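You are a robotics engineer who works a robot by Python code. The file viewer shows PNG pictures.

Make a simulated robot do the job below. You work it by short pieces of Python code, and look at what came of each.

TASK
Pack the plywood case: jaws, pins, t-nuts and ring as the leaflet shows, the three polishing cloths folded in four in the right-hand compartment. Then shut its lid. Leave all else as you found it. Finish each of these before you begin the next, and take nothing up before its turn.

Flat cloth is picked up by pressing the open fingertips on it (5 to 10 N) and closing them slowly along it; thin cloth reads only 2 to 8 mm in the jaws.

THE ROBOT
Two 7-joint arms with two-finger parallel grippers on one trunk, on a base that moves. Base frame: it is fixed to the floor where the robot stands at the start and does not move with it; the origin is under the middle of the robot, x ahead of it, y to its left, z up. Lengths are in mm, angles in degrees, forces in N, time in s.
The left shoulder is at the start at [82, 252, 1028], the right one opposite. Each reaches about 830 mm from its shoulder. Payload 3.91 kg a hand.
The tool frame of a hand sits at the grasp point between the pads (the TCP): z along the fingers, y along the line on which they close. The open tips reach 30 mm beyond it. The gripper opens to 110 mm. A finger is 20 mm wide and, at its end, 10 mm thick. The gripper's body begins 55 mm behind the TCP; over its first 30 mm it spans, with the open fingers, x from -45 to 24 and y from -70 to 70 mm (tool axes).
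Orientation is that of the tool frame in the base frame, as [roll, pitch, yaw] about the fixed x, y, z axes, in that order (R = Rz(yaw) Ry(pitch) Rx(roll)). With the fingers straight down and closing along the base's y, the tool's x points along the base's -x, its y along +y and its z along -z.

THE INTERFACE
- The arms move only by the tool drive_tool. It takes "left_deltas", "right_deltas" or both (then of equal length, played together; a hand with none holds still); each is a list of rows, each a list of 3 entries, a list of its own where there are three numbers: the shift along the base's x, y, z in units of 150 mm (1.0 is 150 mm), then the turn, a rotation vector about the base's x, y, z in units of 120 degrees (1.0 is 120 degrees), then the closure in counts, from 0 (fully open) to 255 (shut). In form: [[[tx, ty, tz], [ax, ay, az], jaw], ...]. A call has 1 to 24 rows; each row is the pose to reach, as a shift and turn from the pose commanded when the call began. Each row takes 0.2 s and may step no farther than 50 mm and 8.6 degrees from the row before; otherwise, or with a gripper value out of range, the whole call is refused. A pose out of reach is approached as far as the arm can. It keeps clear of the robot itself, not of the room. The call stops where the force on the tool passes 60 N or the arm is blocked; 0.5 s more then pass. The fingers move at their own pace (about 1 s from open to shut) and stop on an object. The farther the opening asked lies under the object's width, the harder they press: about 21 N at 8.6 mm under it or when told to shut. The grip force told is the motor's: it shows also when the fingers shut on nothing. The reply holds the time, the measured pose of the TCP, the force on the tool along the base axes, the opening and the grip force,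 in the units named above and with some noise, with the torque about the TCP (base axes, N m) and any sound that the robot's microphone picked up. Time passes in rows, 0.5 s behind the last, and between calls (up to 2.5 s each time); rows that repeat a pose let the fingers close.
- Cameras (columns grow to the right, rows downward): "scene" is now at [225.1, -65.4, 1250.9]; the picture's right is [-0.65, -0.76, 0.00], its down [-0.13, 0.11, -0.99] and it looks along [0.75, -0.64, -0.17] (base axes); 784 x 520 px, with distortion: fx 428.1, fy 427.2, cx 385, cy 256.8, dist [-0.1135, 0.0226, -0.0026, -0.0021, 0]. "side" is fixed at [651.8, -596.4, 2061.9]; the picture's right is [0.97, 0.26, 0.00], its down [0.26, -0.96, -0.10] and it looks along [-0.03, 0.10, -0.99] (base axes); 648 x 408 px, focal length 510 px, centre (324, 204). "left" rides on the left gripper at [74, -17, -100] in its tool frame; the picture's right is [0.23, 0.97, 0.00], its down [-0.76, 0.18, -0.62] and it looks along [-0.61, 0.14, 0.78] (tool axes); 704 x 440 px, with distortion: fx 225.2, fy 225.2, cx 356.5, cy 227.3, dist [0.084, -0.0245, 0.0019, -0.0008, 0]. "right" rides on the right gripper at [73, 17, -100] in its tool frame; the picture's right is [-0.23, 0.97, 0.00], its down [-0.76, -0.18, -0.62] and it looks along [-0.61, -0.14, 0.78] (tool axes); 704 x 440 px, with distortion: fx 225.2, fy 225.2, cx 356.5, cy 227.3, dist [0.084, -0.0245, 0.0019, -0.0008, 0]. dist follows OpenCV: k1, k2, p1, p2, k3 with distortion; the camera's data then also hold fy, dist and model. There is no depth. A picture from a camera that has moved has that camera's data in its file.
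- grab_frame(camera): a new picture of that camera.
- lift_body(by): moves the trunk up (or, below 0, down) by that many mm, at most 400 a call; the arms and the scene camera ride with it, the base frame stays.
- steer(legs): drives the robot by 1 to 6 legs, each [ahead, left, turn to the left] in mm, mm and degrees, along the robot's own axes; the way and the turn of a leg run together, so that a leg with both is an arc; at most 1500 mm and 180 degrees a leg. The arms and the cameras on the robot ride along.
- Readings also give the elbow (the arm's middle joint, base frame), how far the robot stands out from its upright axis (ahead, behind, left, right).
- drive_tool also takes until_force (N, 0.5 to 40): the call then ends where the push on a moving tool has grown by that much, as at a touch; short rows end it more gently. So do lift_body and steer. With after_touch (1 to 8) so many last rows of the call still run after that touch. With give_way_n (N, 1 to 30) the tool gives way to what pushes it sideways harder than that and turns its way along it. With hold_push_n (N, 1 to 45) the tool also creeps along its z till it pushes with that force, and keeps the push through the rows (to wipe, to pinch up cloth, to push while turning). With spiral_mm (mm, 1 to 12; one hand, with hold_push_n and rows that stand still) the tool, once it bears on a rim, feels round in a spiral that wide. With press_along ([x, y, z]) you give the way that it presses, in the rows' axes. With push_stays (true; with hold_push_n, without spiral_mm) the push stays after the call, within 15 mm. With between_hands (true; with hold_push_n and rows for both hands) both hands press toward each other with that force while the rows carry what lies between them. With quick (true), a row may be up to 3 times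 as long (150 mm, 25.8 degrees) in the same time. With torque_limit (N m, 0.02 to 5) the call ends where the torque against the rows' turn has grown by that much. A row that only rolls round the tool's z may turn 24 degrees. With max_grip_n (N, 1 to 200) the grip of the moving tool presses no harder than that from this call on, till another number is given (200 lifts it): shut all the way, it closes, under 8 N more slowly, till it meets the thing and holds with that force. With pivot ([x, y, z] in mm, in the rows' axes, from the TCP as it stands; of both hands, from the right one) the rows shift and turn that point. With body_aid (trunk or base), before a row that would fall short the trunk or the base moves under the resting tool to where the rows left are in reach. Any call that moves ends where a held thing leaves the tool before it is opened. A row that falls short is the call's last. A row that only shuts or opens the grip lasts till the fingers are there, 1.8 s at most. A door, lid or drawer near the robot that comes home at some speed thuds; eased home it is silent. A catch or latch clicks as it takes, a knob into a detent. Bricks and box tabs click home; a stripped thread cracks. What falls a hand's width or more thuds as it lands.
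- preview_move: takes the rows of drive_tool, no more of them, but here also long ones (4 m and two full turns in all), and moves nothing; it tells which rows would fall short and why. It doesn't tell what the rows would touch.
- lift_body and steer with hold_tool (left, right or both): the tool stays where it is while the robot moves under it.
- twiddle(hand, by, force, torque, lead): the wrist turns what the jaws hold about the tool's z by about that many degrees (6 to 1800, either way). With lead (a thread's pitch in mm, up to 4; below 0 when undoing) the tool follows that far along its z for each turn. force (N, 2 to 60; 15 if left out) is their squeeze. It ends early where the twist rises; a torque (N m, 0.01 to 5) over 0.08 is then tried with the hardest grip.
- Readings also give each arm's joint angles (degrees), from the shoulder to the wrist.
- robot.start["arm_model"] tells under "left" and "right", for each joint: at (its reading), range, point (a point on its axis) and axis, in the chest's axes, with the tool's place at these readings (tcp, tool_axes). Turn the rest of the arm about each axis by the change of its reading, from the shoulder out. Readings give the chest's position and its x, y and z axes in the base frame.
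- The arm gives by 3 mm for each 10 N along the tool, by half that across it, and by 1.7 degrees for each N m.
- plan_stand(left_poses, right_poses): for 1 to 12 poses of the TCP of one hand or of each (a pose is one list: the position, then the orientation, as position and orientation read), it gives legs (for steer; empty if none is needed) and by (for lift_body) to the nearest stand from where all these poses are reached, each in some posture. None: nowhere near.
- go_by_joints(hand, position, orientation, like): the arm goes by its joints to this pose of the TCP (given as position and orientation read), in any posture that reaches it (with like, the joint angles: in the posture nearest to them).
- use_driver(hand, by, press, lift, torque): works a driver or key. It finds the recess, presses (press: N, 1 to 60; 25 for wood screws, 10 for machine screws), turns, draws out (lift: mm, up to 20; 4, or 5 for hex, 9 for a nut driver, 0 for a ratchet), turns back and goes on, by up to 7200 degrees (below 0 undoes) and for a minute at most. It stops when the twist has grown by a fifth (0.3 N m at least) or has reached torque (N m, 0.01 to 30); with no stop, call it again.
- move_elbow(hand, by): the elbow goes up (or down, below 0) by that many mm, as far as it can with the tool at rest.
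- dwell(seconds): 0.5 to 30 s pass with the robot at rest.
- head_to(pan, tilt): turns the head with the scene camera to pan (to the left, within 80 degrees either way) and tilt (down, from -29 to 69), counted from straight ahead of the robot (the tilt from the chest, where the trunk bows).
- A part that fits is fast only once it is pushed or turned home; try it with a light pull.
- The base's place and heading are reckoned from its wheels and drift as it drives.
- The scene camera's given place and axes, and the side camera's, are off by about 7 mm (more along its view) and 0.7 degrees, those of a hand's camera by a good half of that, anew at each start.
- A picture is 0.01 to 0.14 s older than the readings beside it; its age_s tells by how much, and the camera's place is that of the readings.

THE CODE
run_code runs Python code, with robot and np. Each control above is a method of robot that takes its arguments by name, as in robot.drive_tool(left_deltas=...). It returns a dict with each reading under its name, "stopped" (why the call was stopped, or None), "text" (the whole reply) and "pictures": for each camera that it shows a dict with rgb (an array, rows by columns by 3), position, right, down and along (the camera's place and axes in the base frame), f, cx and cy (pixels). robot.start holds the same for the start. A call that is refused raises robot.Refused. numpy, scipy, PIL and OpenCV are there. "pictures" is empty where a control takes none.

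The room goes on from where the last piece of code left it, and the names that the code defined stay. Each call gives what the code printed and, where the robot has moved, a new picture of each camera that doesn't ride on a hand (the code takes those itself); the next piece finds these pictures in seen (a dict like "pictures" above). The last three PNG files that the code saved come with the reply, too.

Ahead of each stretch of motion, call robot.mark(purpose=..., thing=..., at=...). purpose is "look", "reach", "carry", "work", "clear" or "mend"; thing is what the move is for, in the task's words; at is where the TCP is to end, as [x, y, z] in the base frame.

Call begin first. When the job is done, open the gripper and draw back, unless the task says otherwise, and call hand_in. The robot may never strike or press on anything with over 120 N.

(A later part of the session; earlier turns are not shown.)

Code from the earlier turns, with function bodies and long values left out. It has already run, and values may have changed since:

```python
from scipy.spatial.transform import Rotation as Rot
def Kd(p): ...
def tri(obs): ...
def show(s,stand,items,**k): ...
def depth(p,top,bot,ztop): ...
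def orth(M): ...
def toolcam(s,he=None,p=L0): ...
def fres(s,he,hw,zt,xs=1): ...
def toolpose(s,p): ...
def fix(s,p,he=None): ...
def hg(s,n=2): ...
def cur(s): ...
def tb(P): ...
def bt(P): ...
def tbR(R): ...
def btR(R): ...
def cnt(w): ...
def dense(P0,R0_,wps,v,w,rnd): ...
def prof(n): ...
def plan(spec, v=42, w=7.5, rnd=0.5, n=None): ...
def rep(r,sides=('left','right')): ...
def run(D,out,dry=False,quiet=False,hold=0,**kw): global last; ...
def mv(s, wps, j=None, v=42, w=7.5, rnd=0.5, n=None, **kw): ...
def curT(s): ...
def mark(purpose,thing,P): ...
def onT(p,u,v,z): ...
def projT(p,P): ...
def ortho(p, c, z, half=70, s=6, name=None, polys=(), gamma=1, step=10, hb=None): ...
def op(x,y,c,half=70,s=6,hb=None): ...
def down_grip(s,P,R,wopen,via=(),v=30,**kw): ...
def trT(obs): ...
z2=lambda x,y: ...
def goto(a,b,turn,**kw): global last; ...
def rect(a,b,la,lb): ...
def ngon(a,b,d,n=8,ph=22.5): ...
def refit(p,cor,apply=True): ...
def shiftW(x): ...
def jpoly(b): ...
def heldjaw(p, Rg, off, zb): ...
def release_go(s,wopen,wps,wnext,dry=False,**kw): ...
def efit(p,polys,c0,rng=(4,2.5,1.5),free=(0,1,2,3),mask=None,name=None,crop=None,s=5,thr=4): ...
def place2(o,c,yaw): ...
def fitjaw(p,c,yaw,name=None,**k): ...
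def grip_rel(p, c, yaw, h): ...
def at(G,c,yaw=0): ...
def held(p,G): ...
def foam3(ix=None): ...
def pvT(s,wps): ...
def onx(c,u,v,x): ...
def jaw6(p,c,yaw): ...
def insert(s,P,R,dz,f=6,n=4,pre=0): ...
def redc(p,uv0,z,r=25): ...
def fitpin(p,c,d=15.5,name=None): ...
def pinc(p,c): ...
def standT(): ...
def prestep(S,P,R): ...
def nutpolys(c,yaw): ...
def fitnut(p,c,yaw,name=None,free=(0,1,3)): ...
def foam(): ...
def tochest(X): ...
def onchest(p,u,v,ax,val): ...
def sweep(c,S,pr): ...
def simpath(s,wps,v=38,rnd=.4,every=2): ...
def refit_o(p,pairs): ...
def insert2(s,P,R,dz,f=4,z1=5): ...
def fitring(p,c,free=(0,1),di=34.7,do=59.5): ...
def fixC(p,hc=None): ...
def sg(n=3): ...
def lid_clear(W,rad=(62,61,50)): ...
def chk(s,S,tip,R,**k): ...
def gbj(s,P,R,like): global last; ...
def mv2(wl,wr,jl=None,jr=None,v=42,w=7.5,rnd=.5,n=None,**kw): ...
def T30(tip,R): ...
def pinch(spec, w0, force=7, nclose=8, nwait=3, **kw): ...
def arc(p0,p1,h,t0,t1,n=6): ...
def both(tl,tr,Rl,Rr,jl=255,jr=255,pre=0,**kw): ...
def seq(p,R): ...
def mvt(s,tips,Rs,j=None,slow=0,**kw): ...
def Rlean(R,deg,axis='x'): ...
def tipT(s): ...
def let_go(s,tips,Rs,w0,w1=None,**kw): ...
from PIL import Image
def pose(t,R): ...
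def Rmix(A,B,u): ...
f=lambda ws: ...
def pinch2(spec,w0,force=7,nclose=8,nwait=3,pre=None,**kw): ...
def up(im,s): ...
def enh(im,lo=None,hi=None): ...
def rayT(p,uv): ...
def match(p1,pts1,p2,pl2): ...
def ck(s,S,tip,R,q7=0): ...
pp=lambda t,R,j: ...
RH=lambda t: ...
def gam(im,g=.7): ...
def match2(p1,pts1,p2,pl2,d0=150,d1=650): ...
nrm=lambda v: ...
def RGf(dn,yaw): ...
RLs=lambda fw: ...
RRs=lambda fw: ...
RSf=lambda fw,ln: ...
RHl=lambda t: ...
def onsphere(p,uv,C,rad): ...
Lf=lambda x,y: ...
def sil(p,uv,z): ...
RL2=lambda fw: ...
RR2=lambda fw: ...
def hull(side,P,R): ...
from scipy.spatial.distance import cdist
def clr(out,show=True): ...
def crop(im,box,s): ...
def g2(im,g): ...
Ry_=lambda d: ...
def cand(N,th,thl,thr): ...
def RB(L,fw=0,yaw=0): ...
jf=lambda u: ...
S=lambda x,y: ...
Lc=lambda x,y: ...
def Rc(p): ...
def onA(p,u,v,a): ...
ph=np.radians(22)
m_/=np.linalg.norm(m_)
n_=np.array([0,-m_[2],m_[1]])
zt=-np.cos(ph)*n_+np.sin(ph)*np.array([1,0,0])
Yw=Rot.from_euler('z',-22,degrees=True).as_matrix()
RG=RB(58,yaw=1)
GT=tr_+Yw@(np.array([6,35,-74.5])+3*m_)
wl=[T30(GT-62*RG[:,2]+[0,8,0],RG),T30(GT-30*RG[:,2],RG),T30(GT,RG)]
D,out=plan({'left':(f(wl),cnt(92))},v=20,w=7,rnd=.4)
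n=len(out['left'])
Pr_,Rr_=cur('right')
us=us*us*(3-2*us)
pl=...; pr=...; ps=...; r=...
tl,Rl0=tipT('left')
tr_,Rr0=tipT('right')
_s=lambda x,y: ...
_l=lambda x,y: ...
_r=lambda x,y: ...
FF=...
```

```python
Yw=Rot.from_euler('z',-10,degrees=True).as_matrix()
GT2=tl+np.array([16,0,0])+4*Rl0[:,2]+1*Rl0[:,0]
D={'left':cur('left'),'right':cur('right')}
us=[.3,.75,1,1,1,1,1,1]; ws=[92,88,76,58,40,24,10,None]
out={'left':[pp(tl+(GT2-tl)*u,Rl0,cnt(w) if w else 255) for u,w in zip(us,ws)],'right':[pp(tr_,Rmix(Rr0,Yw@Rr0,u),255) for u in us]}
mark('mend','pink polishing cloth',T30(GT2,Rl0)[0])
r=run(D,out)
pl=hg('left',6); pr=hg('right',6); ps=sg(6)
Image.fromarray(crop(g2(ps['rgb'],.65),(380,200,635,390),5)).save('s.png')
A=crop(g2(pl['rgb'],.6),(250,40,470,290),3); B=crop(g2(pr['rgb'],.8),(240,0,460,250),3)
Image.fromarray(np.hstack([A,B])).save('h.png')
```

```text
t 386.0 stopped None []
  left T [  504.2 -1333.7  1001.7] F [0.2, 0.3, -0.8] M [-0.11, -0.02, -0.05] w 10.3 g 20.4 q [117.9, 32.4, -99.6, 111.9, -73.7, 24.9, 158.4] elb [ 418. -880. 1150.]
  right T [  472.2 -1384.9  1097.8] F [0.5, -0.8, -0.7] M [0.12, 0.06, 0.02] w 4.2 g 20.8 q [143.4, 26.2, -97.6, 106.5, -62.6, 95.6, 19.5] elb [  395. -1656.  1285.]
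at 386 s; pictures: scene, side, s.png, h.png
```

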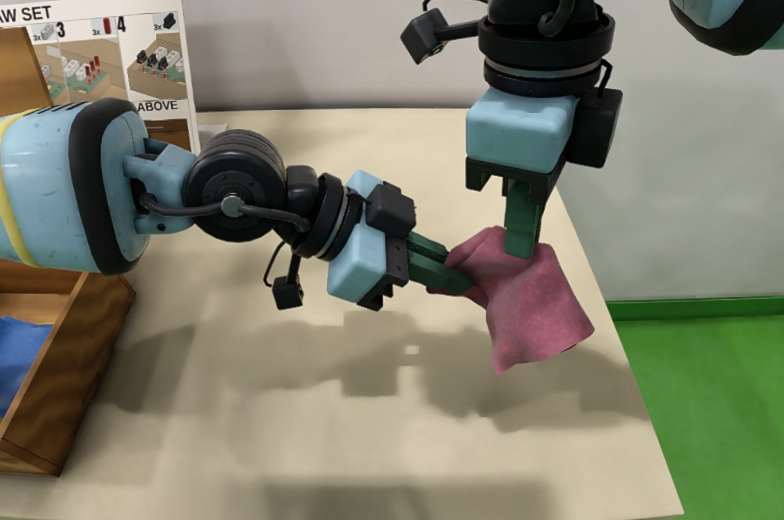

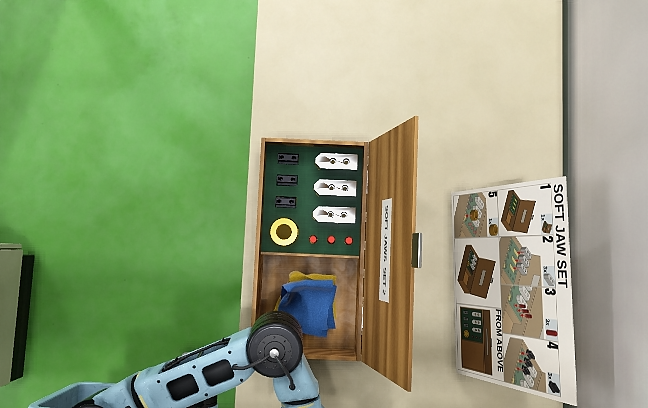

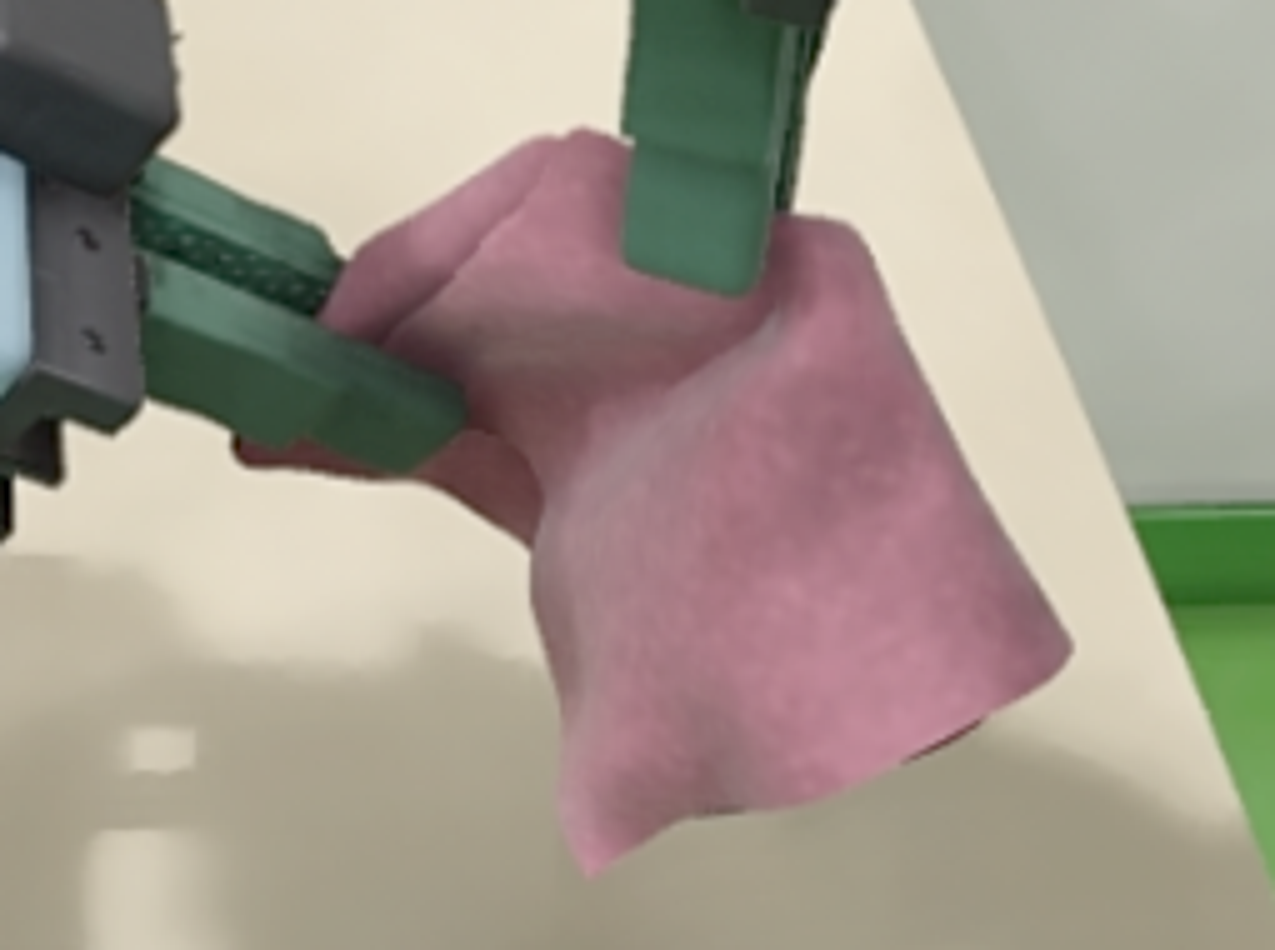

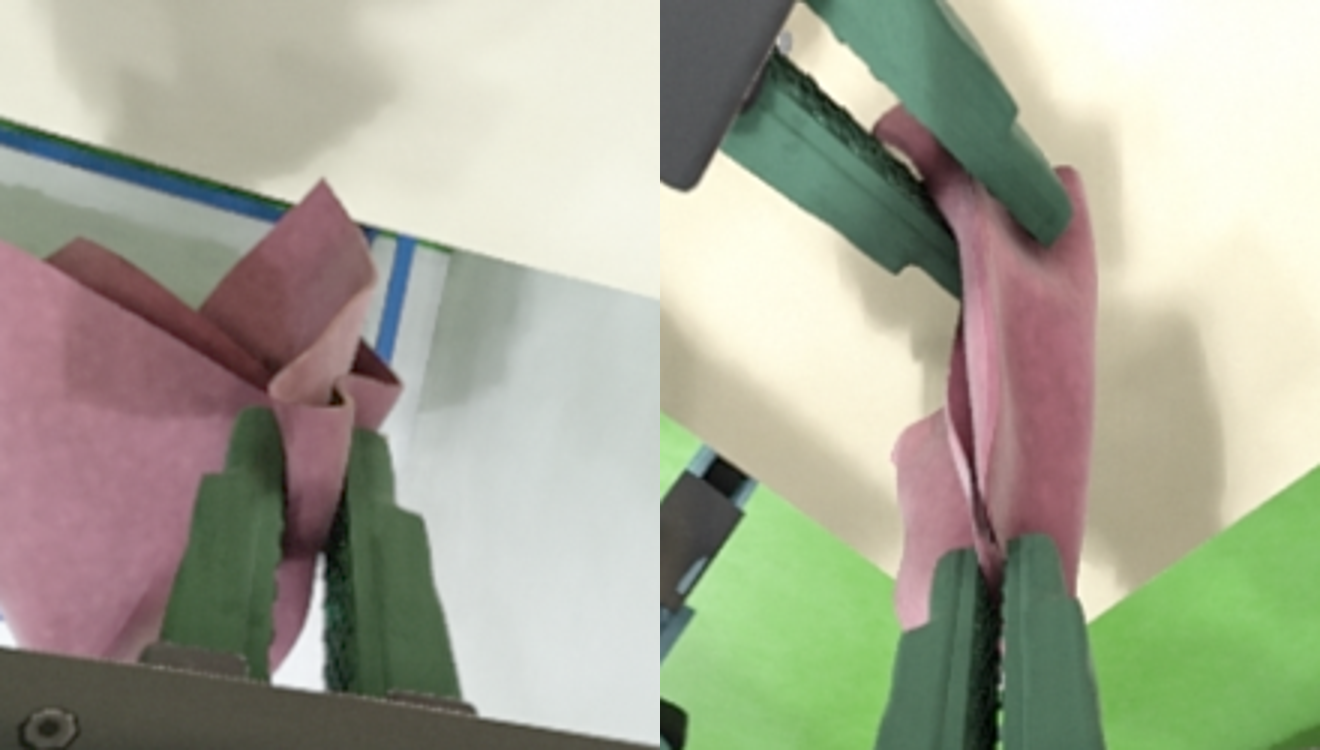

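```python
pl=hg('left',14); pr=hg('right',14)
A=crop(g2(pl['rgb'],.6),(315,135,395,265),8); B=crop(g2(pr['rgb'],.7),(300,25,385,155),8)
Image.fromarray(np.hstack([A,B])).save('h.png')
```

```text
at 386 s; pictures: h.png
```

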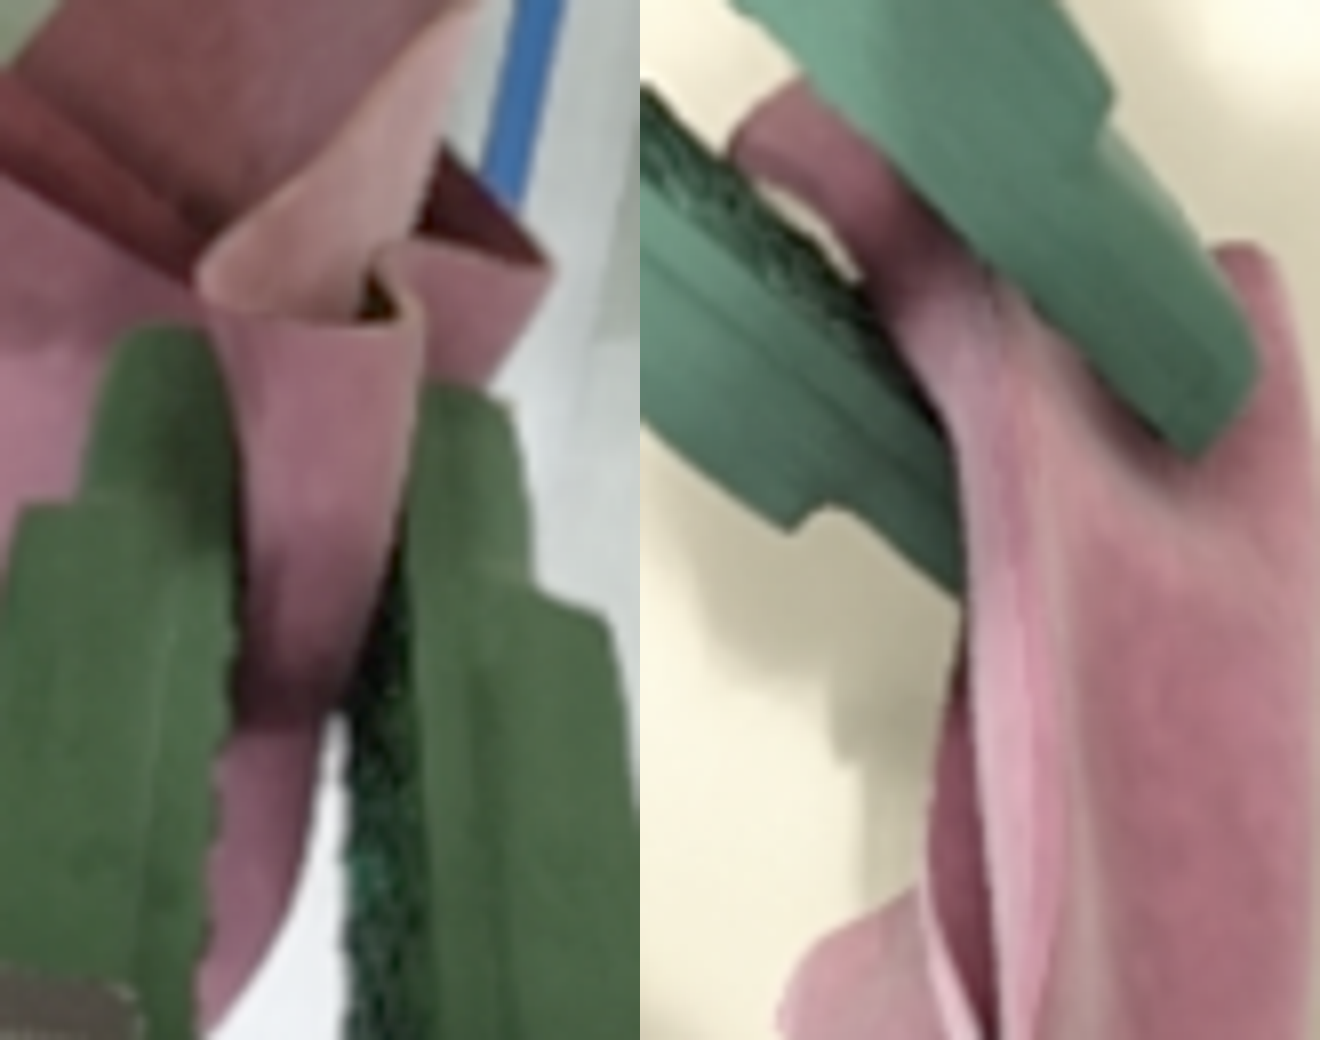

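```python
tl,Rl0=tipT('left'); tr_,Rr0=tipT('right'); dv=tl-tr_; print(dv,np.linalg.norm(dv))
def slv(a,b,u):
    la,lb=np.linalg.norm(a),np.linalg.norm(b); a=a/la;b=b/lb;w=np.arccos(a@b); return (np.sin((1-u)*w)*a+np.sin(u*w)*b)/np.sin(w)*(la+(lb-la)*u)
NE=np.array([420,-1334,1058.]); dE=np.array([0,92,0.]); RLe=RB(0); RRe=RB(-42)
uu=np.linspace(0,1,7)[1:]
wl=[T30(tr_+(NE-tr_)*u+slv(dv,dE,u),Rmix(Rl0,RLe,u)) for u in uu]
wr=[T30(tr_+(NE-tr_)*u,Rmix(Rr0,RRe,u)) for u in uu]
D,out=plan({'left':(f(wl),255),'right':(f(wr),255)},v=20,w=5.5,rnd=.3)
clr(out)
for (Pl,Rl,jl),(Pr,Rr,jr) in zip(out['left'],out['right']):
    a=(bt(Pl)+30*btR(Rl)[:,2]);b=(bt(Pr)+30*btR(Rr)[:,2]);print(a.round(0),b.round(0),round(np.linalg.norm(a-b),1))
r=run(D,out,dry=True); simpath('left',wl,every=3); simpath('right',wr,every=3)
```

```text
[ 35.24284777  27.47216396 -81.2720469 ] 92.7465563726945
[72 71 71 69 68 66 64 63 61 58 57 54 53 53]
[  504. -1358.   987.] [  469. -1387.  1068.] 92.5
[  500. -1349.   989.] [  466. -1384.  1067.] 92.1
[  494. -1335.   992.] [  462. -1380.  1066.] 92.3
[  488. -1322.   996.] [  458. -1375.  1065.] 92.0
[  481. -1310.  1001.] [  453. -1370.  1065.] 92.2
[  474. -1298.  1007.] [  449. -1366.  1064.] 91.9
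[  466. -1287.  1013.] [  445. -1361.  1063.] 92.1
[  459. -1277.  1020.] [  441. -1356.  1062.] 91.7
[  451. -1268.  1027.] [  436. -1352.  1061.] 91.9
[  443. -1260.  1035.] [  432. -1347.  1060.] 91.6
[  435. -1252.  1043.] [  428. -1342.  1059.] 91.8
[  427. -1247.  1051.] [  423. -1338.  1059.] 91.5
[  422. -1243.  1056.] [  421. -1335.  1058.] 91.8
[  420. -1242.  1058.] [  420. -1334.  1058.] 92.0
14 rows: every row is in reach
0 [  503. -1332.  1004.] 0 [ 124.   31. -106.  112.  -69.   22.  157.] elb [ 418. -884. 1178.] cam [  483. -1208.   998.] [165, 134, 209]
3 [  481. -1291.  1024.] 0 [ 148.   27. -122.  117.  -54.   27.  156.] elb [ 390. -903. 1295.] cam [  462. -1171.  1056.] [228, 182, 228]
6 [  451. -1258.  1056.] 0 [ 154.   26. -115.  118.  -58.   51.  169.] elb [ 374. -912. 1328.] cam [  433. -1156.  1127.] [258, 224, 276]
9 [  422. -1243.  1086.] 0 [ 161.   19. -113.  116.  -52.   68.  172.] elb [ 358. -951. 1367.] cam [  405. -1167.  1184.] [291, 272, 315]
10 [  420. -1242.  1088.] 0 [ 162.   18. -113.  116.  -52.   69.  172.] elb [ 356. -955. 1370.] cam [  403. -1168.  1188.] [295, 276, 318]
0 [  470. -1384.  1097.] 0 [141.  27. -95. 107. -64.  96.  20.] elb [  398. -1661.  1276.] cam [  530. -1319.  1188.] [694, 466, 408]
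3 [  453. -1375.  1094.] 0 [134.  35. -86. 117. -69.  88.  15.] elb [  391. -1702.  1239.] cam [  497. -1329.  1203.] [709, 509, 427]
6 [  435. -1365.  1088.] 0 [124.  43. -76. 126. -73.  76.   6.] elb [  375. -1743.  1188.] cam [  463. -1346.  1209.] [714, 553, 446]
9 [  421. -1355.  1081.] 0 [113.  49. -70. 132. -75.  64.  -7.] elb [  355. -1769.  1141.] cam [  439. -1365.  1205.] [714, 581, 455]
10 [  420. -1354.  1080.] 0 [111.  49. -69. 132. -75.  64.  -8.] elb [  354. -1770.  1136.] cam [  437. -1367.  1204.] [714, 583, 456]
at 386 s; pictures: scene, side
```

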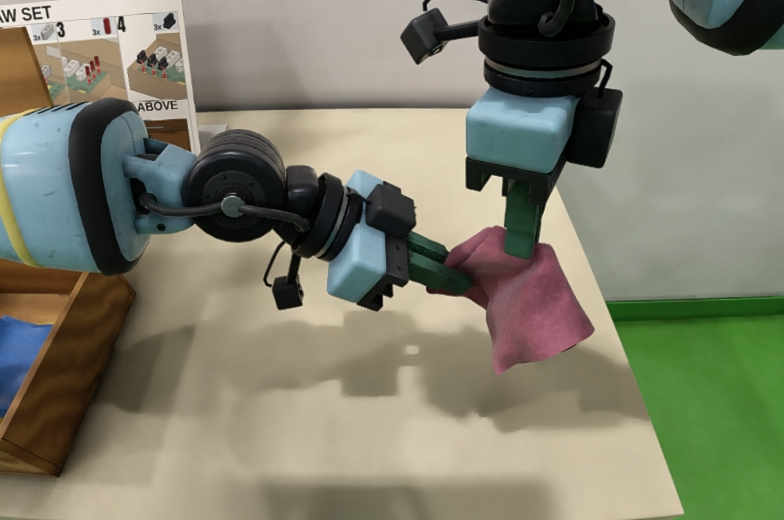

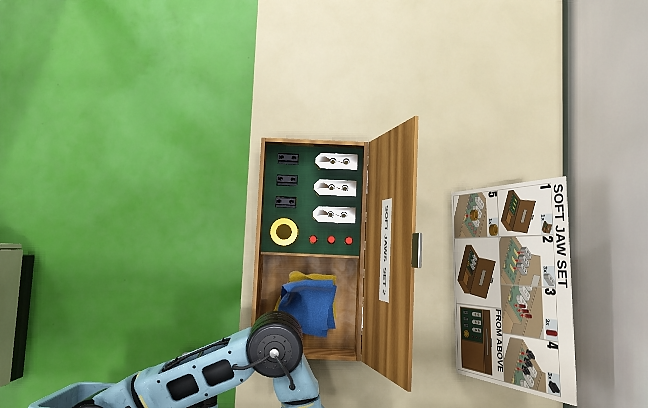

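```python
NE=np.array([445,-1334,1048.]); dE=np.array([10,91.5,0.]); RLe=RB(0,yaw=-14); RRe=RB(-42,yaw=-5)
wl=[T30(tr_+(NE-tr_)*u+slv(dv,dE,u),Rmix(Rl0,RLe,u)) for u in uu]
wr=[T30(tr_+(NE-tr_)*u,Rmix(Rr0,RRe,u)) for u in uu]
D,out=plan({'left':(f(wl),255),'right':(f(wr),255)},v=20,w=5.5,rnd=.3)
print(min(clr(out,False)))
r=run(D,out,dry=True)
if 'every row' in r['text']:
    mark('mend','pink polishing cloth',wl[-1][0])
    r=run(D,out)
    pl=hg('left',6); pr=hg('right',6); ps=sg(6)
    Image.fromarray(np.vstack([pl['rgb'],pr['rgb']])).save('h.png')
```

```text
49.929165524731374
14 rows: every row is in reach
t 389.2 stopped None []
  left T [  454.8 -1240.8  1077.4] F [0.2, -0.7, -1.0] M [0.01, 0.01, 0.0] w 10.1 g 20.2 q [148.8, 20.8, -103.9, 110.6, -61.4, 79.0, 159.3] elb [ 396. -942. 1313.]
  right T [  443.6 -1354.5  1070.8] F [-0.1, 0.2, 0.7] M [0.04, -0.01, -0.02] w 4.2 g 20.8 q [124.6, 51.1, -86.1, 129.8, -74.3, 52.5, -7.4] elb [  346. -1777.  1182.]
at 389 s; pictures: scene, side, h.png
```

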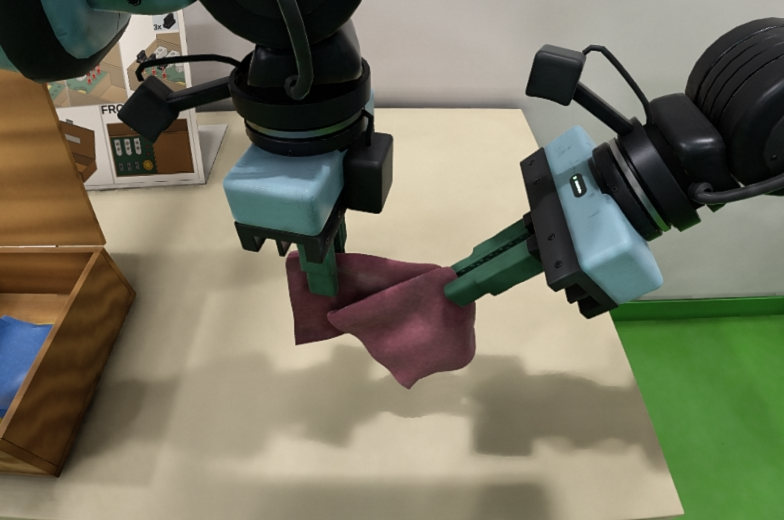

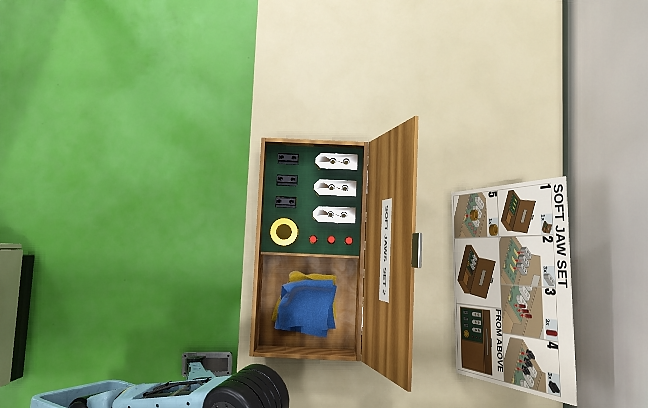

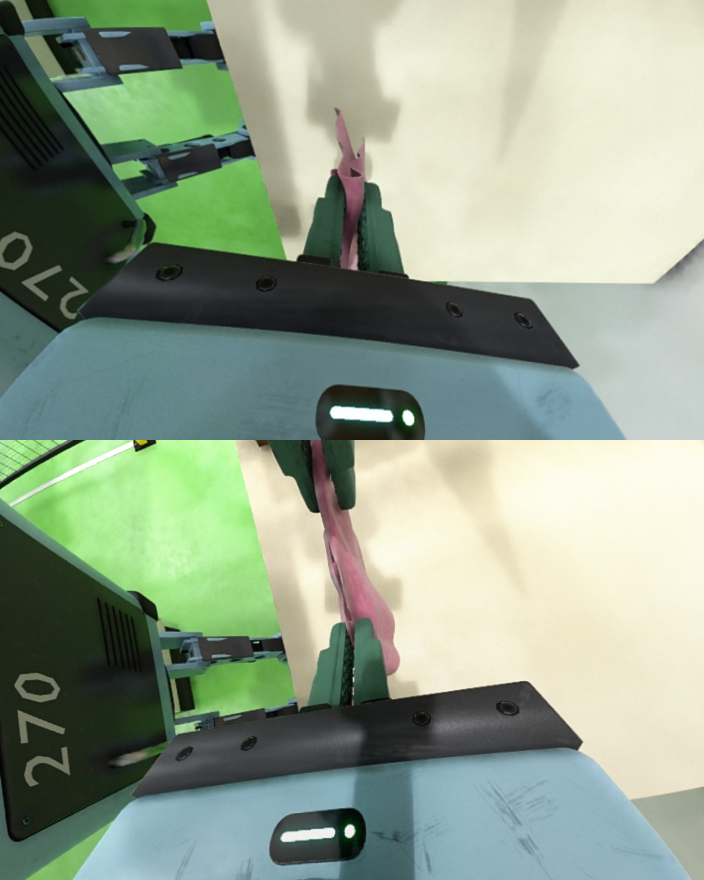

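```python
pl=hg('left',10); pr=hg('right',10); ps=sg(10)
Image.fromarray(crop(g2(ps['rgb'],.6),(275,235,495,400),6)).save('s.png')
A=crop(g2(pl['rgb'],.6),(310,95,390,275),6); B=crop(g2(pr['rgb'],.8),(295,0,415,240),4)
H=np.zeros((1080,A.shape[1]+B.shape[1],3),np.uint8); H[:A.shape[0],:A.shape[1]]=A; H[:B.shape[0],A.shape[1]:]=B
Image.fromarray(H).save('h.png')
print(bt(pl['position']).round(0),bt(pr['position']).round(0),bt(ps['position']).round(0),tipT('left')[0],tipT('right')[0])
```

```text
[  460. -1169.  1176.] [  462. -1370.  1195.] [  254. -1282.  1304.] [  454.45097671 -1242.22779658  1047.73901651] [  445.11662795 -1333.81254139  1048.23716803]
at 389 s; pictures: s.png, h.png
```

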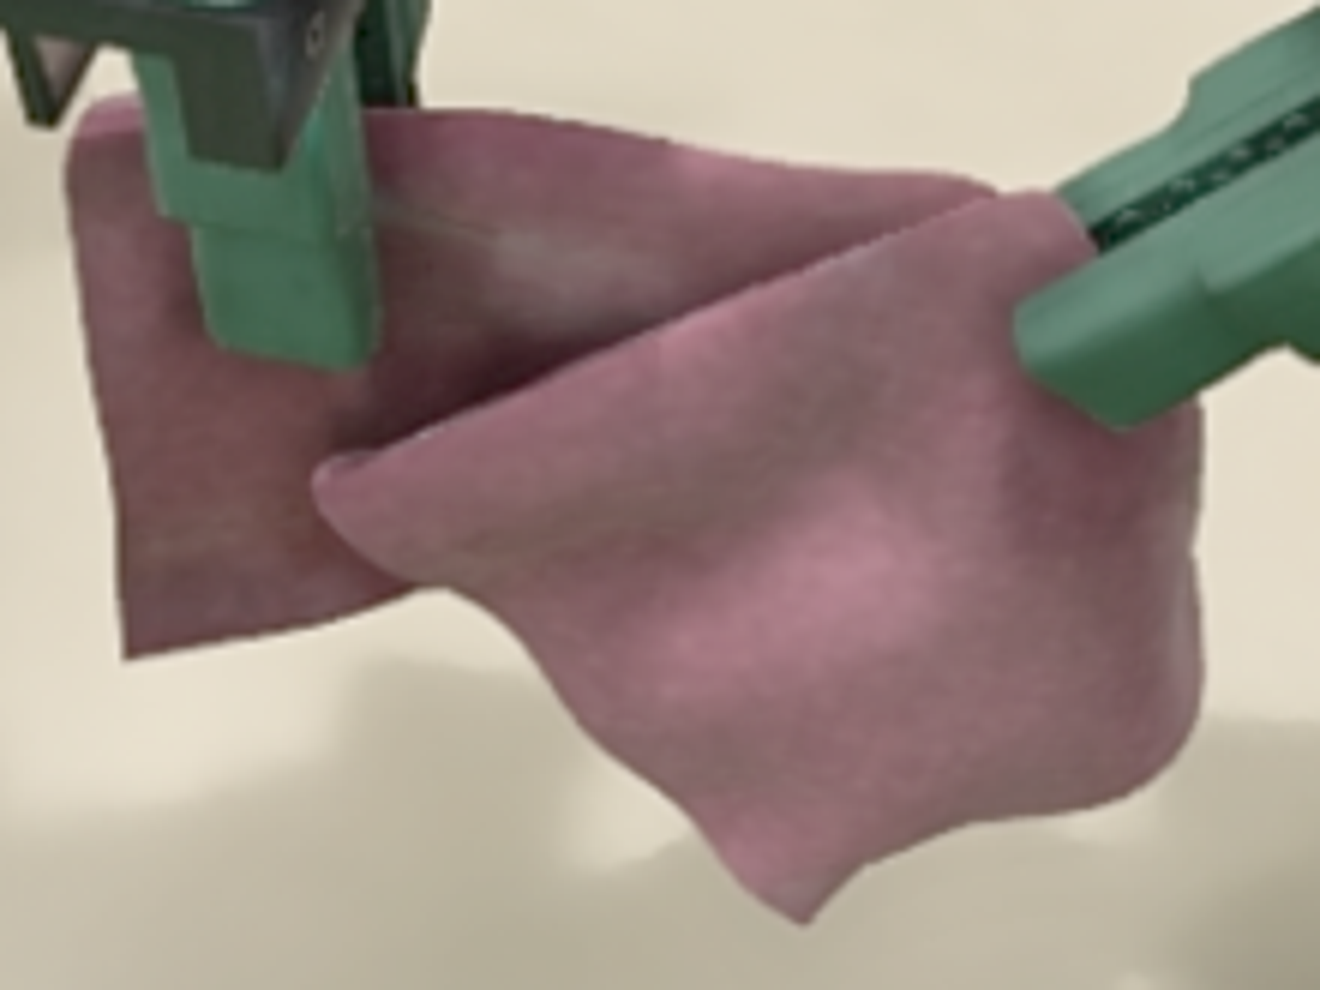

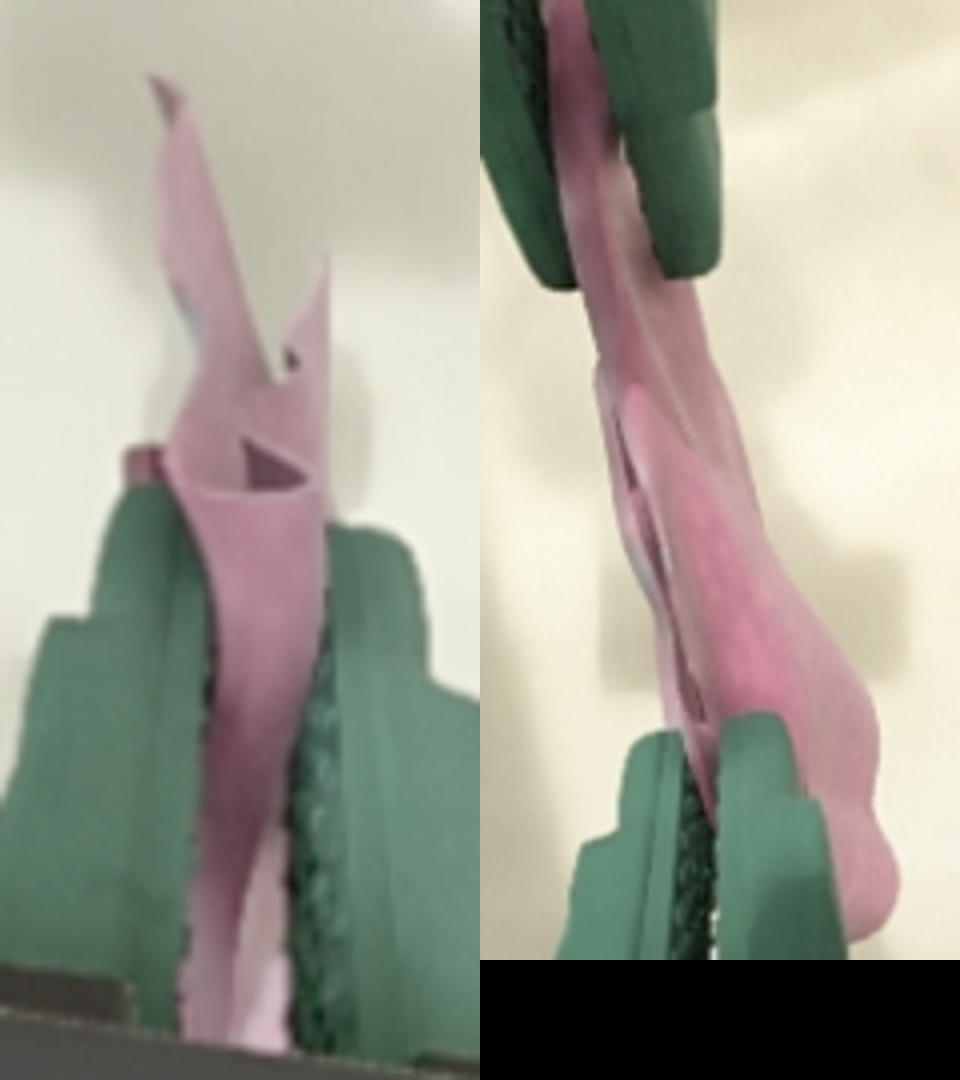

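```python
tl,Rl0=tipT('left'); tr_,Rr0=tipT('right')
_s=lambda x,y:(ps,275+x/6,235+y/6); _l=lambda x,y:(pl,310+x/6,95+y/6); _r=lambda x,y:(pr,295+(x-480)/4,y/4)
FF={'near crest end':[_s(322,468),_l(130,462)],
 'near crest end3':[_s(322,468),_l(130,462),_r(598,362)],
 'far crest end':[_s(85,125),_l(175,480)],
 'far inner corner':[_s(125,660),_l(150,75)],
 'root':[_s(1000,198),_r(615,480)],
 'far root':[_s(960,177),_r(630,385)],
}
for k,v in FF.items():
    P,e=tri(v); T=bt(P); print(k,'relR',(T-tr_).round(0),'left tool (from tips)',(Rl0.T@(T-tl)).round(0),e)
for nm,(x,y),aa in [('near root',(1000,198),444),('mid',(660,335),444),('corner',(805,925),430),('corner',(805,925),440),('spine end',(1170,760),450),('spine end',(1170,760),440)]:
    print(nm,(onA(ps,275+x/6,235+y/6,aa)-tr_).round(0))
print(projT(ps,tr_),projT(ps,tl))
```

```text
near crest end relR [ -5.  95. -23.] left tool (from tips) [ -0. -14.  22.] [0.9 0.9]
near crest end3 relR [ -4.  94. -25.] left tool (from tips) [ -1. -14.  24.] [1.8 1.2 1.5]
far crest end relR [  6. 118.  32.] left tool (from tips) [ 25. -10. -33.] [1.2 1.2]
far inner corner relR [ -4. 127. -71.] left tool (from tips) [ 31. -22.  71.] [0.7 0.7]
root relR [-3. 19. 41.] left tool (from tips) [-73.   5. -42.] [9.3 9.3]
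far root relR [ 0. 25. 45.] left tool (from tips) [-67.   7. -45.] [11.7 11.7]
near root [-1. 11. 29.]
mid [-1. 50.  3.]
corner [ -15.   26. -140.]
corner [  -5.   25. -163.]
spine end [   5.  -33. -122.]
spine end [  -5.  -29. -103.]
[[452.07597108 291.49407795]] [[330.57921626 282.29662941]]
at 389 s; pictures: none, as the robot has not moved
```

```python
RG=RB(33,yaw=-3); GT=tr_+np.array([0,66,-31])
wl=[T30(tl+[-3,-4,-30],Rmix(Rl0,RG,.55)),T30(GT,RG)]
D,out=plan({'left':(f(wl),cnt(48))},v=24,w=7,rnd=.5)
out['left']=[(D['left'][0]+[0,0,-3],D['left'][1],cnt(48))]+out['left']
Pr_,Rr_=cur('right')
print([round(cdist(hull('left',P,R),hull('right',Pr_,Rr_)).min()) for P,R,j in out['left']])
r=run(D,out,dry=True)
def three():
    global pl,pr,ps
    pl=hg('left',8); pr=hg('right',8); ps=sg(8)
    Image.fromarray(crop(g2(ps['rgb'],.6),(275,235,495,400),6)).save('s.png')
    A=crop(g2(pl['rgb'],.6),(280,60,430,280),4); B=crop(g2(pr['rgb'],.8),(275,0,425,220),4)
    Image.fromarray(np.hstack([A,B])).save('h.png')
if 'every row' in r['text']:
    mark('mend','pink polishing cloth',wl[-1][0])
    r=run(D,out); three()
```

```text
[52, 54, 62, 76, 91, 100, 106, 109, 110]
9 rows: every row is in reach
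t 391.6 stopped None []
  left T [  445.9 -1249.9  1042.4] F [0.1, 0.2, -0.8] M [-0.09, 0.0, 0.0] w 48.2 g 0.1 q [136.5, 38.9, -101.9, 124.0, -69.3, 49.6, 167.0] elb [ 384. -846. 1236.]
at 392 s; pictures: scene, side, s.png, h.png
```

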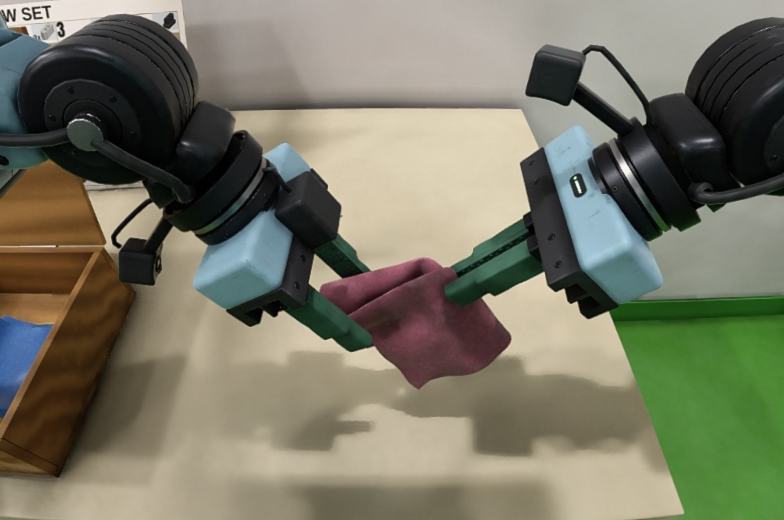

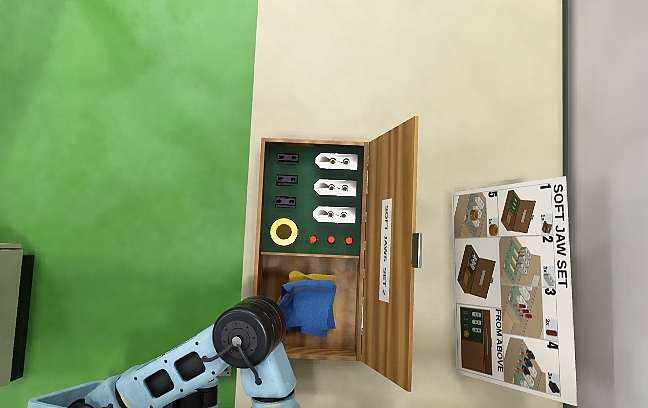

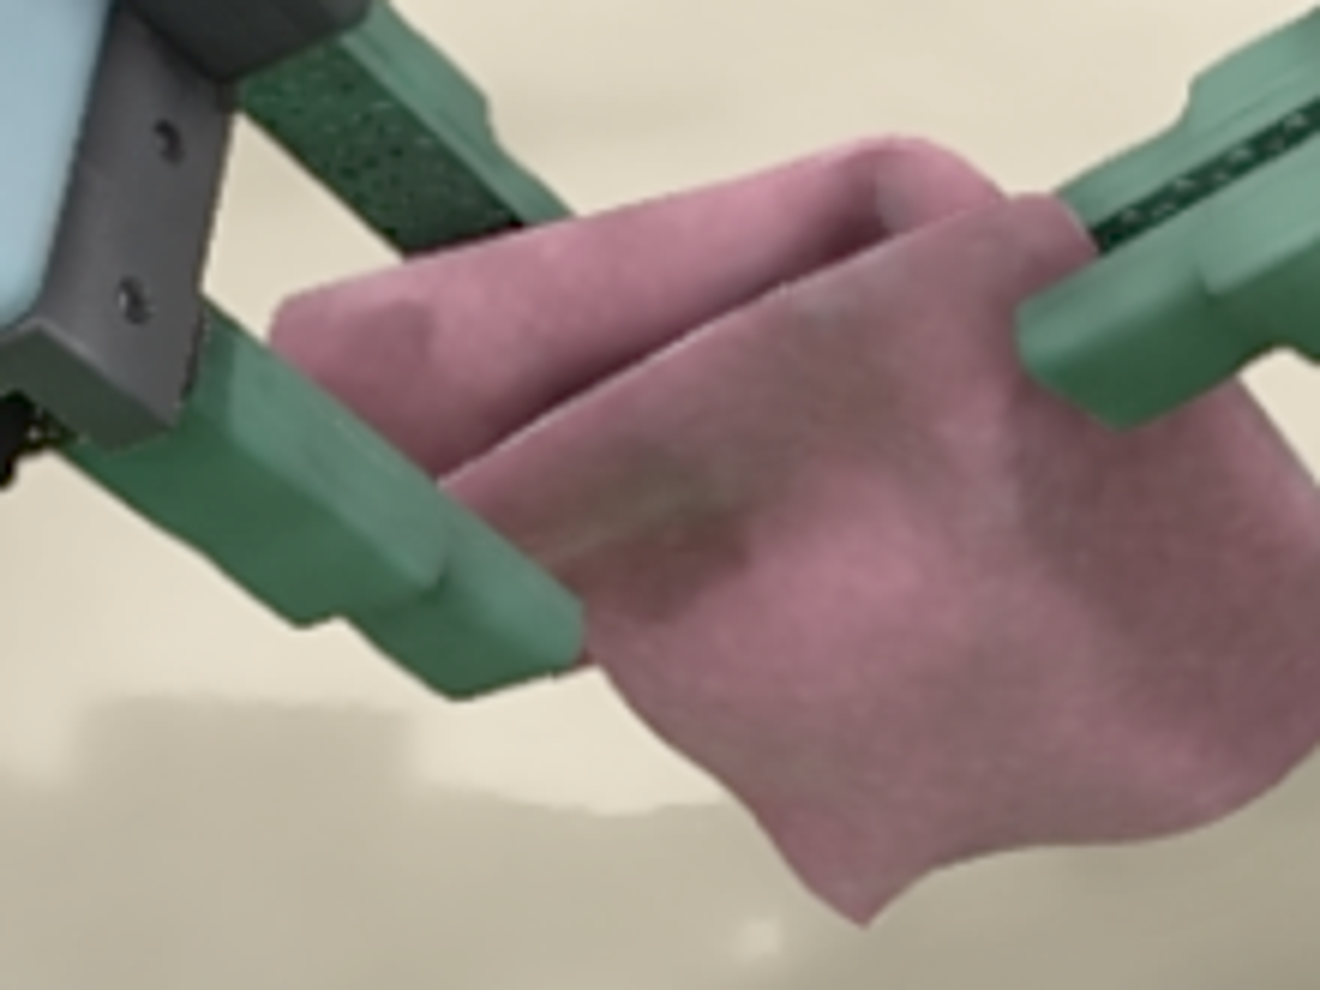

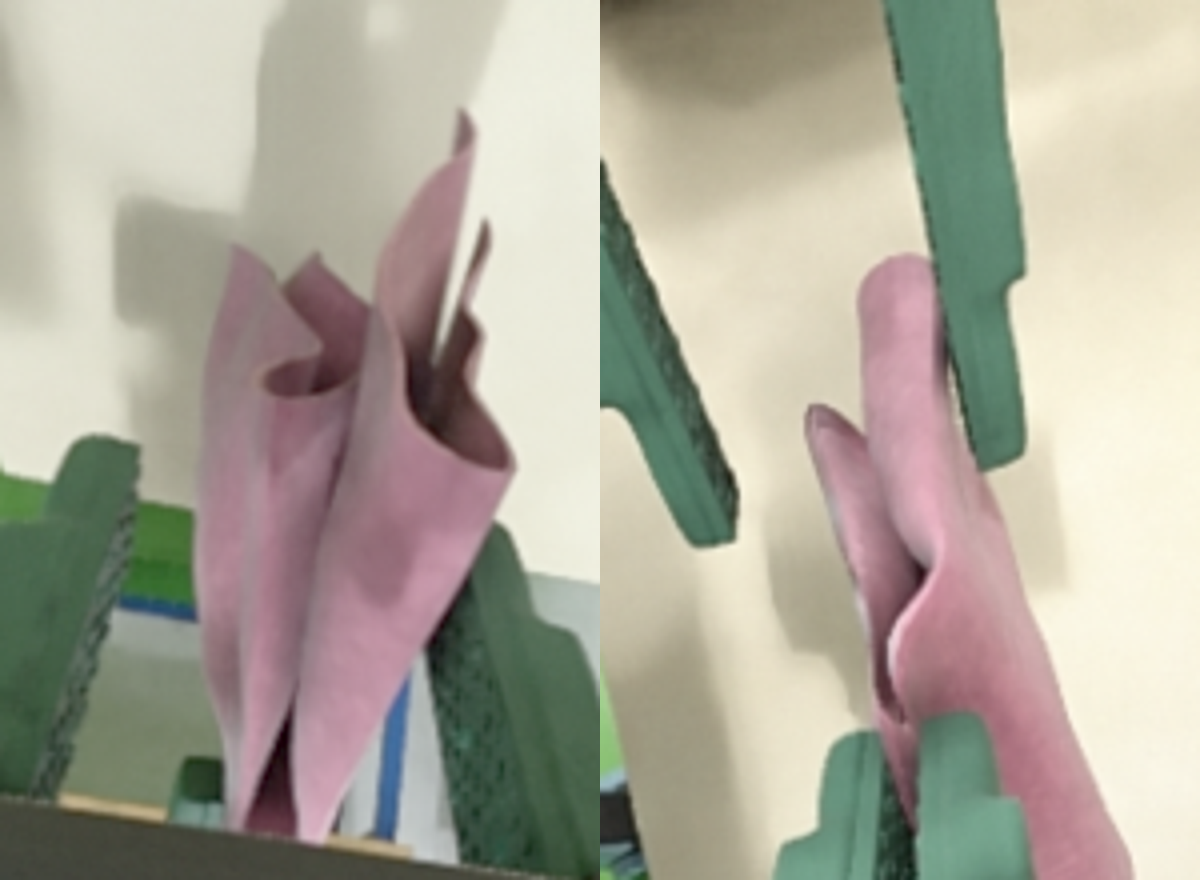

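```python
tl,Rl0=tipT('left'); tr_,Rr0=tipT('right')
_s=lambda x,y:(ps,275+x/6,235+y/6); _l=lambda x,y:(pl,280+x/4,60+y/4); _r=lambda x,y:(pr,275+(x-600)/4,y/4)
FF={'near crest end A':[_l(265,382),_r(812,410)],
 'near crest end B':[_l(345,385),_r(868,440)],
 'far crest end A':[_l(510,468),_r(925,258),_s(285,300)],
 'far crest end B':[_l(420,422),_r(860,295)],
 'corner near outer':[_l(236,245),_s(862,925)],
 'far root':[_s(890,140),_r(935,560)],
}
for k,v in FF.items():
    P,e=tri(v); T=bt(P); print(k,'relR',(T-tr_).round(0),'left tool (from tips)',(Rl0.T@(T-tl)).round(0),e)
for nm,(x,y),aa in [('near crest at finger',(445,482),440),('near root',(1010,198),444)]:
    T=onA(ps,275+x/6,235+y/6,aa); print(nm,(T-tr_).round(0),(Rl0.T@(T-tl)).round(0))
```

```text
near crest end A relR [ -7.  91. -39.] left tool (from tips) [25. -8. -6.] [0.5 0.5]
near crest end B relR [  4.  85. -45.] left tool (from tips) [24.  3.  3.] [0.6 0.6]
far crest end A relR [ 25. 102. -25.] left tool (from tips) [ 28.  23. -24.] [0.4 0.4 0.7]
far crest end B relR [ 11. 103. -29.] left tool (from tips) [ 31.  10. -21.] [1.1 1.1]
corner near outer relR [ -20.   18. -128.] left tool (from tips) [ 12. -17. 110.] [0.7 0.7]
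far root relR [13. 23. 23.] left tool (from tips) [-65.  15. -21.] [0.1 0.1]
near crest at finger [ -5.  78. -24.] [  6.  -6. -11.]
near root [-1. 10. 29.] [-80.   2. -18.]
at 392 s; pictures: none, as the robot has not moved
```

```python
psi=np.radians(48); ph=np.radians(20)
# in the present left tool frame (x along the folds, y across, z into the pad)
Rph=Rot.from_rotvec([-ph,0,0]).as_matrix(); print(Rph@[0,0,1], Rl0[:,1])
xp=np.array([np.sin(psi),0,np.cos(psi)]); dd=np.array([-np.cos(psi),0,np.sin(psi)])
Rloc=Rph@np.c_[xp,[0,1,0],dd]
tip_loc=np.array([0,6,0])+Rph@(26*xp+14*dd+np.array([0,-6,0]))
print(tip_loc)
Yw=Rot.from_euler('z',-22,degrees=True).as_matrix(); NR=tr_+np.array([18,0,0])
uu=np.linspace(0,1,5)[1:]; wl=[];wr=[]
for u in uu:
    Y=Rmix(np.eye(3),Yw,u); n=tr_+(NR-tr_)*u
    wl.append(T30(n+Y@(tl-tr_+Rl0@(tip_loc*u)),Y@Rl0@Rmix(np.eye(3),Rloc,u))); wr.append(T30(n,Y@Rr0))
D,out=plan({'left':(f(wl),cnt(72)),'right':(f(wr),255)},v=20,w=6.5,rnd=.3)
clr(out); print(wl[-1],wl[-1][0]+30*wl[-1][1][:,2])
r=run(D,out,dry=True); simpath('left',wl,every=2)
```

```text
[0.         0.34202014 0.93969262] [ 0.99878479 -0.04838319  0.00209515]
[ 9.95393697  9.87049106 28.1769132 ]
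[112 118 126 134 142 149 157 165 173 178 180]
(array([  498.91099527, -1253.94105114,   995.67960209]), array([[ 0.32609424,  0.93102276, -0.16355719],
       [ 0.15567193, -0.22357079, -0.96215   ],
       [-0.93242516,  0.28822762, -0.21780259]])) [  494.00427967 -1282.80555103   989.14552428]
11 rows: every row is in reach
0 [  447. -1251.  1042.] 0 [ 136.   39. -101.  124.  -70.   49.  166.] elb [ 384. -844. 1231.] cam [  436. -1132.  1083.] [213, 181, 229]
2 [  460. -1249.  1031.] 0 [126.  45. -98. 124. -71.  42. 153.] elb [ 376. -820. 1187.] cam [  456. -1125.  1049.] [209, 160, 195]
4 [  476. -1249.  1017.] 0 [112.  48. -91. 120. -62.  36. 129.] elb [ 365. -805. 1129.] cam [  484. -1124.  1006.] [203, 126, 150]
6 [  492. -1252.  1002.] 0 [ 95.  47. -79. 112. -46.  38. 100.] elb [ 356. -810. 1063.] cam [  512. -1135.   961.] [194, 89, 110]
8 [  499. -1254.   996.] 0 [ 89.  45. -74. 108. -41.  42.  91.] elb [ 353. -818. 1036.] cam [  523. -1142.   944.] [190, 76, 97]
at 392 s; pictures: scene, side
```

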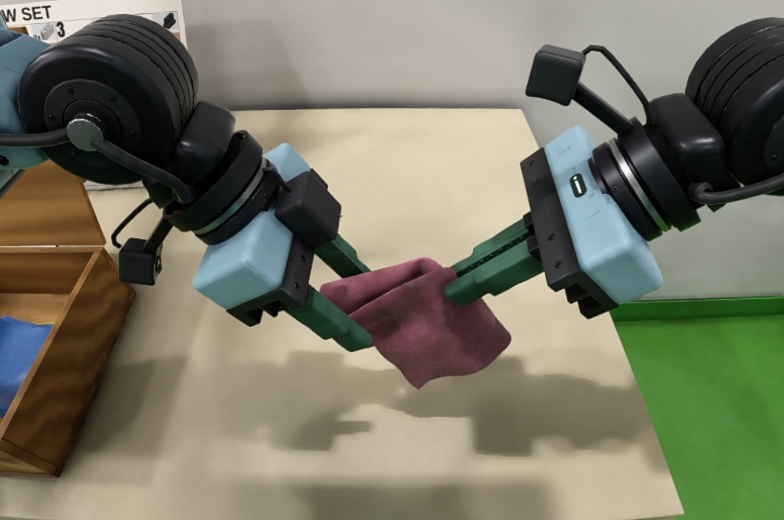

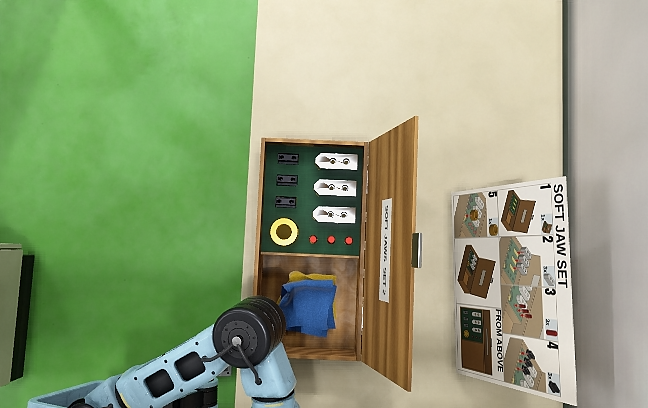

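```python
Yw=Rot.from_euler('z',-14,degrees=True).as_matrix(); NR=tr_+np.array([10,-10,55])
wl=[];wr=[]
for u in uu:
    Y=Rmix(np.eye(3),Yw,u); n=tr_+(NR-tr_)*u
    wl.append(T30(n+Y@(tl-tr_+Rl0@(tip_loc*u)),Y@Rl0@Rmix(np.eye(3),Rloc,u))); wr.append(T30(n,Y@Rr0))
D,out=plan({'left':(f(wl),cnt(72)),'right':(f(wr),255)},v=20,w=6.5,rnd=.3)
clr(out); print(wl[-1],wl[-1][0]+30*wl[-1][1][:,2])
r=run(D,out,dry=True); simpath('left',wl,every=2)
```

```text
[112 119 128 137 146 154 163 172 178 180]
(array([  479.41714848, -1259.73302531,  1050.67960209]), array([[ 0.30125536,  0.95307715, -0.02806006],
       [ 0.19954049, -0.09182169, -0.97554918],
       [-0.93242516,  0.28822762, -0.21780259]])) [  478.57534666 -1288.99950069  1044.14552428]
10 rows: every row is in reach
0 [  447. -1251.  1044.] 0 [ 136.   39. -101.  124.  -70.   49.  167.] elb [ 383. -844. 1233.] cam [  435. -1133.  1085.] [214, 182, 230]
2 [  454. -1251.  1046.] 0 [129.  45. -98. 126. -72.  41. 159.] elb [ 374. -820. 1201.] cam [  446. -1127.  1064.] [215, 171, 207]
4 [  465. -1254.  1049.] 0 [120.  49. -94. 125. -68.  32. 143.] elb [ 362. -801. 1160.] cam [  462. -1128.  1037.] [215, 153, 177]
6 [  475. -1258.  1050.] 0 [106.  50. -85. 122. -53.  27. 117.] elb [ 353. -795. 1108.] cam [  481. -1139.  1010.] [210, 129, 148]
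8 [  479. -1260.  1051.] 0 [100.  50. -81. 120. -46.  27. 106.] elb [ 350. -797. 1084.] cam [  488. -1146.   999.] [206, 119, 138]
at 392 s; pictures: scene, side
```

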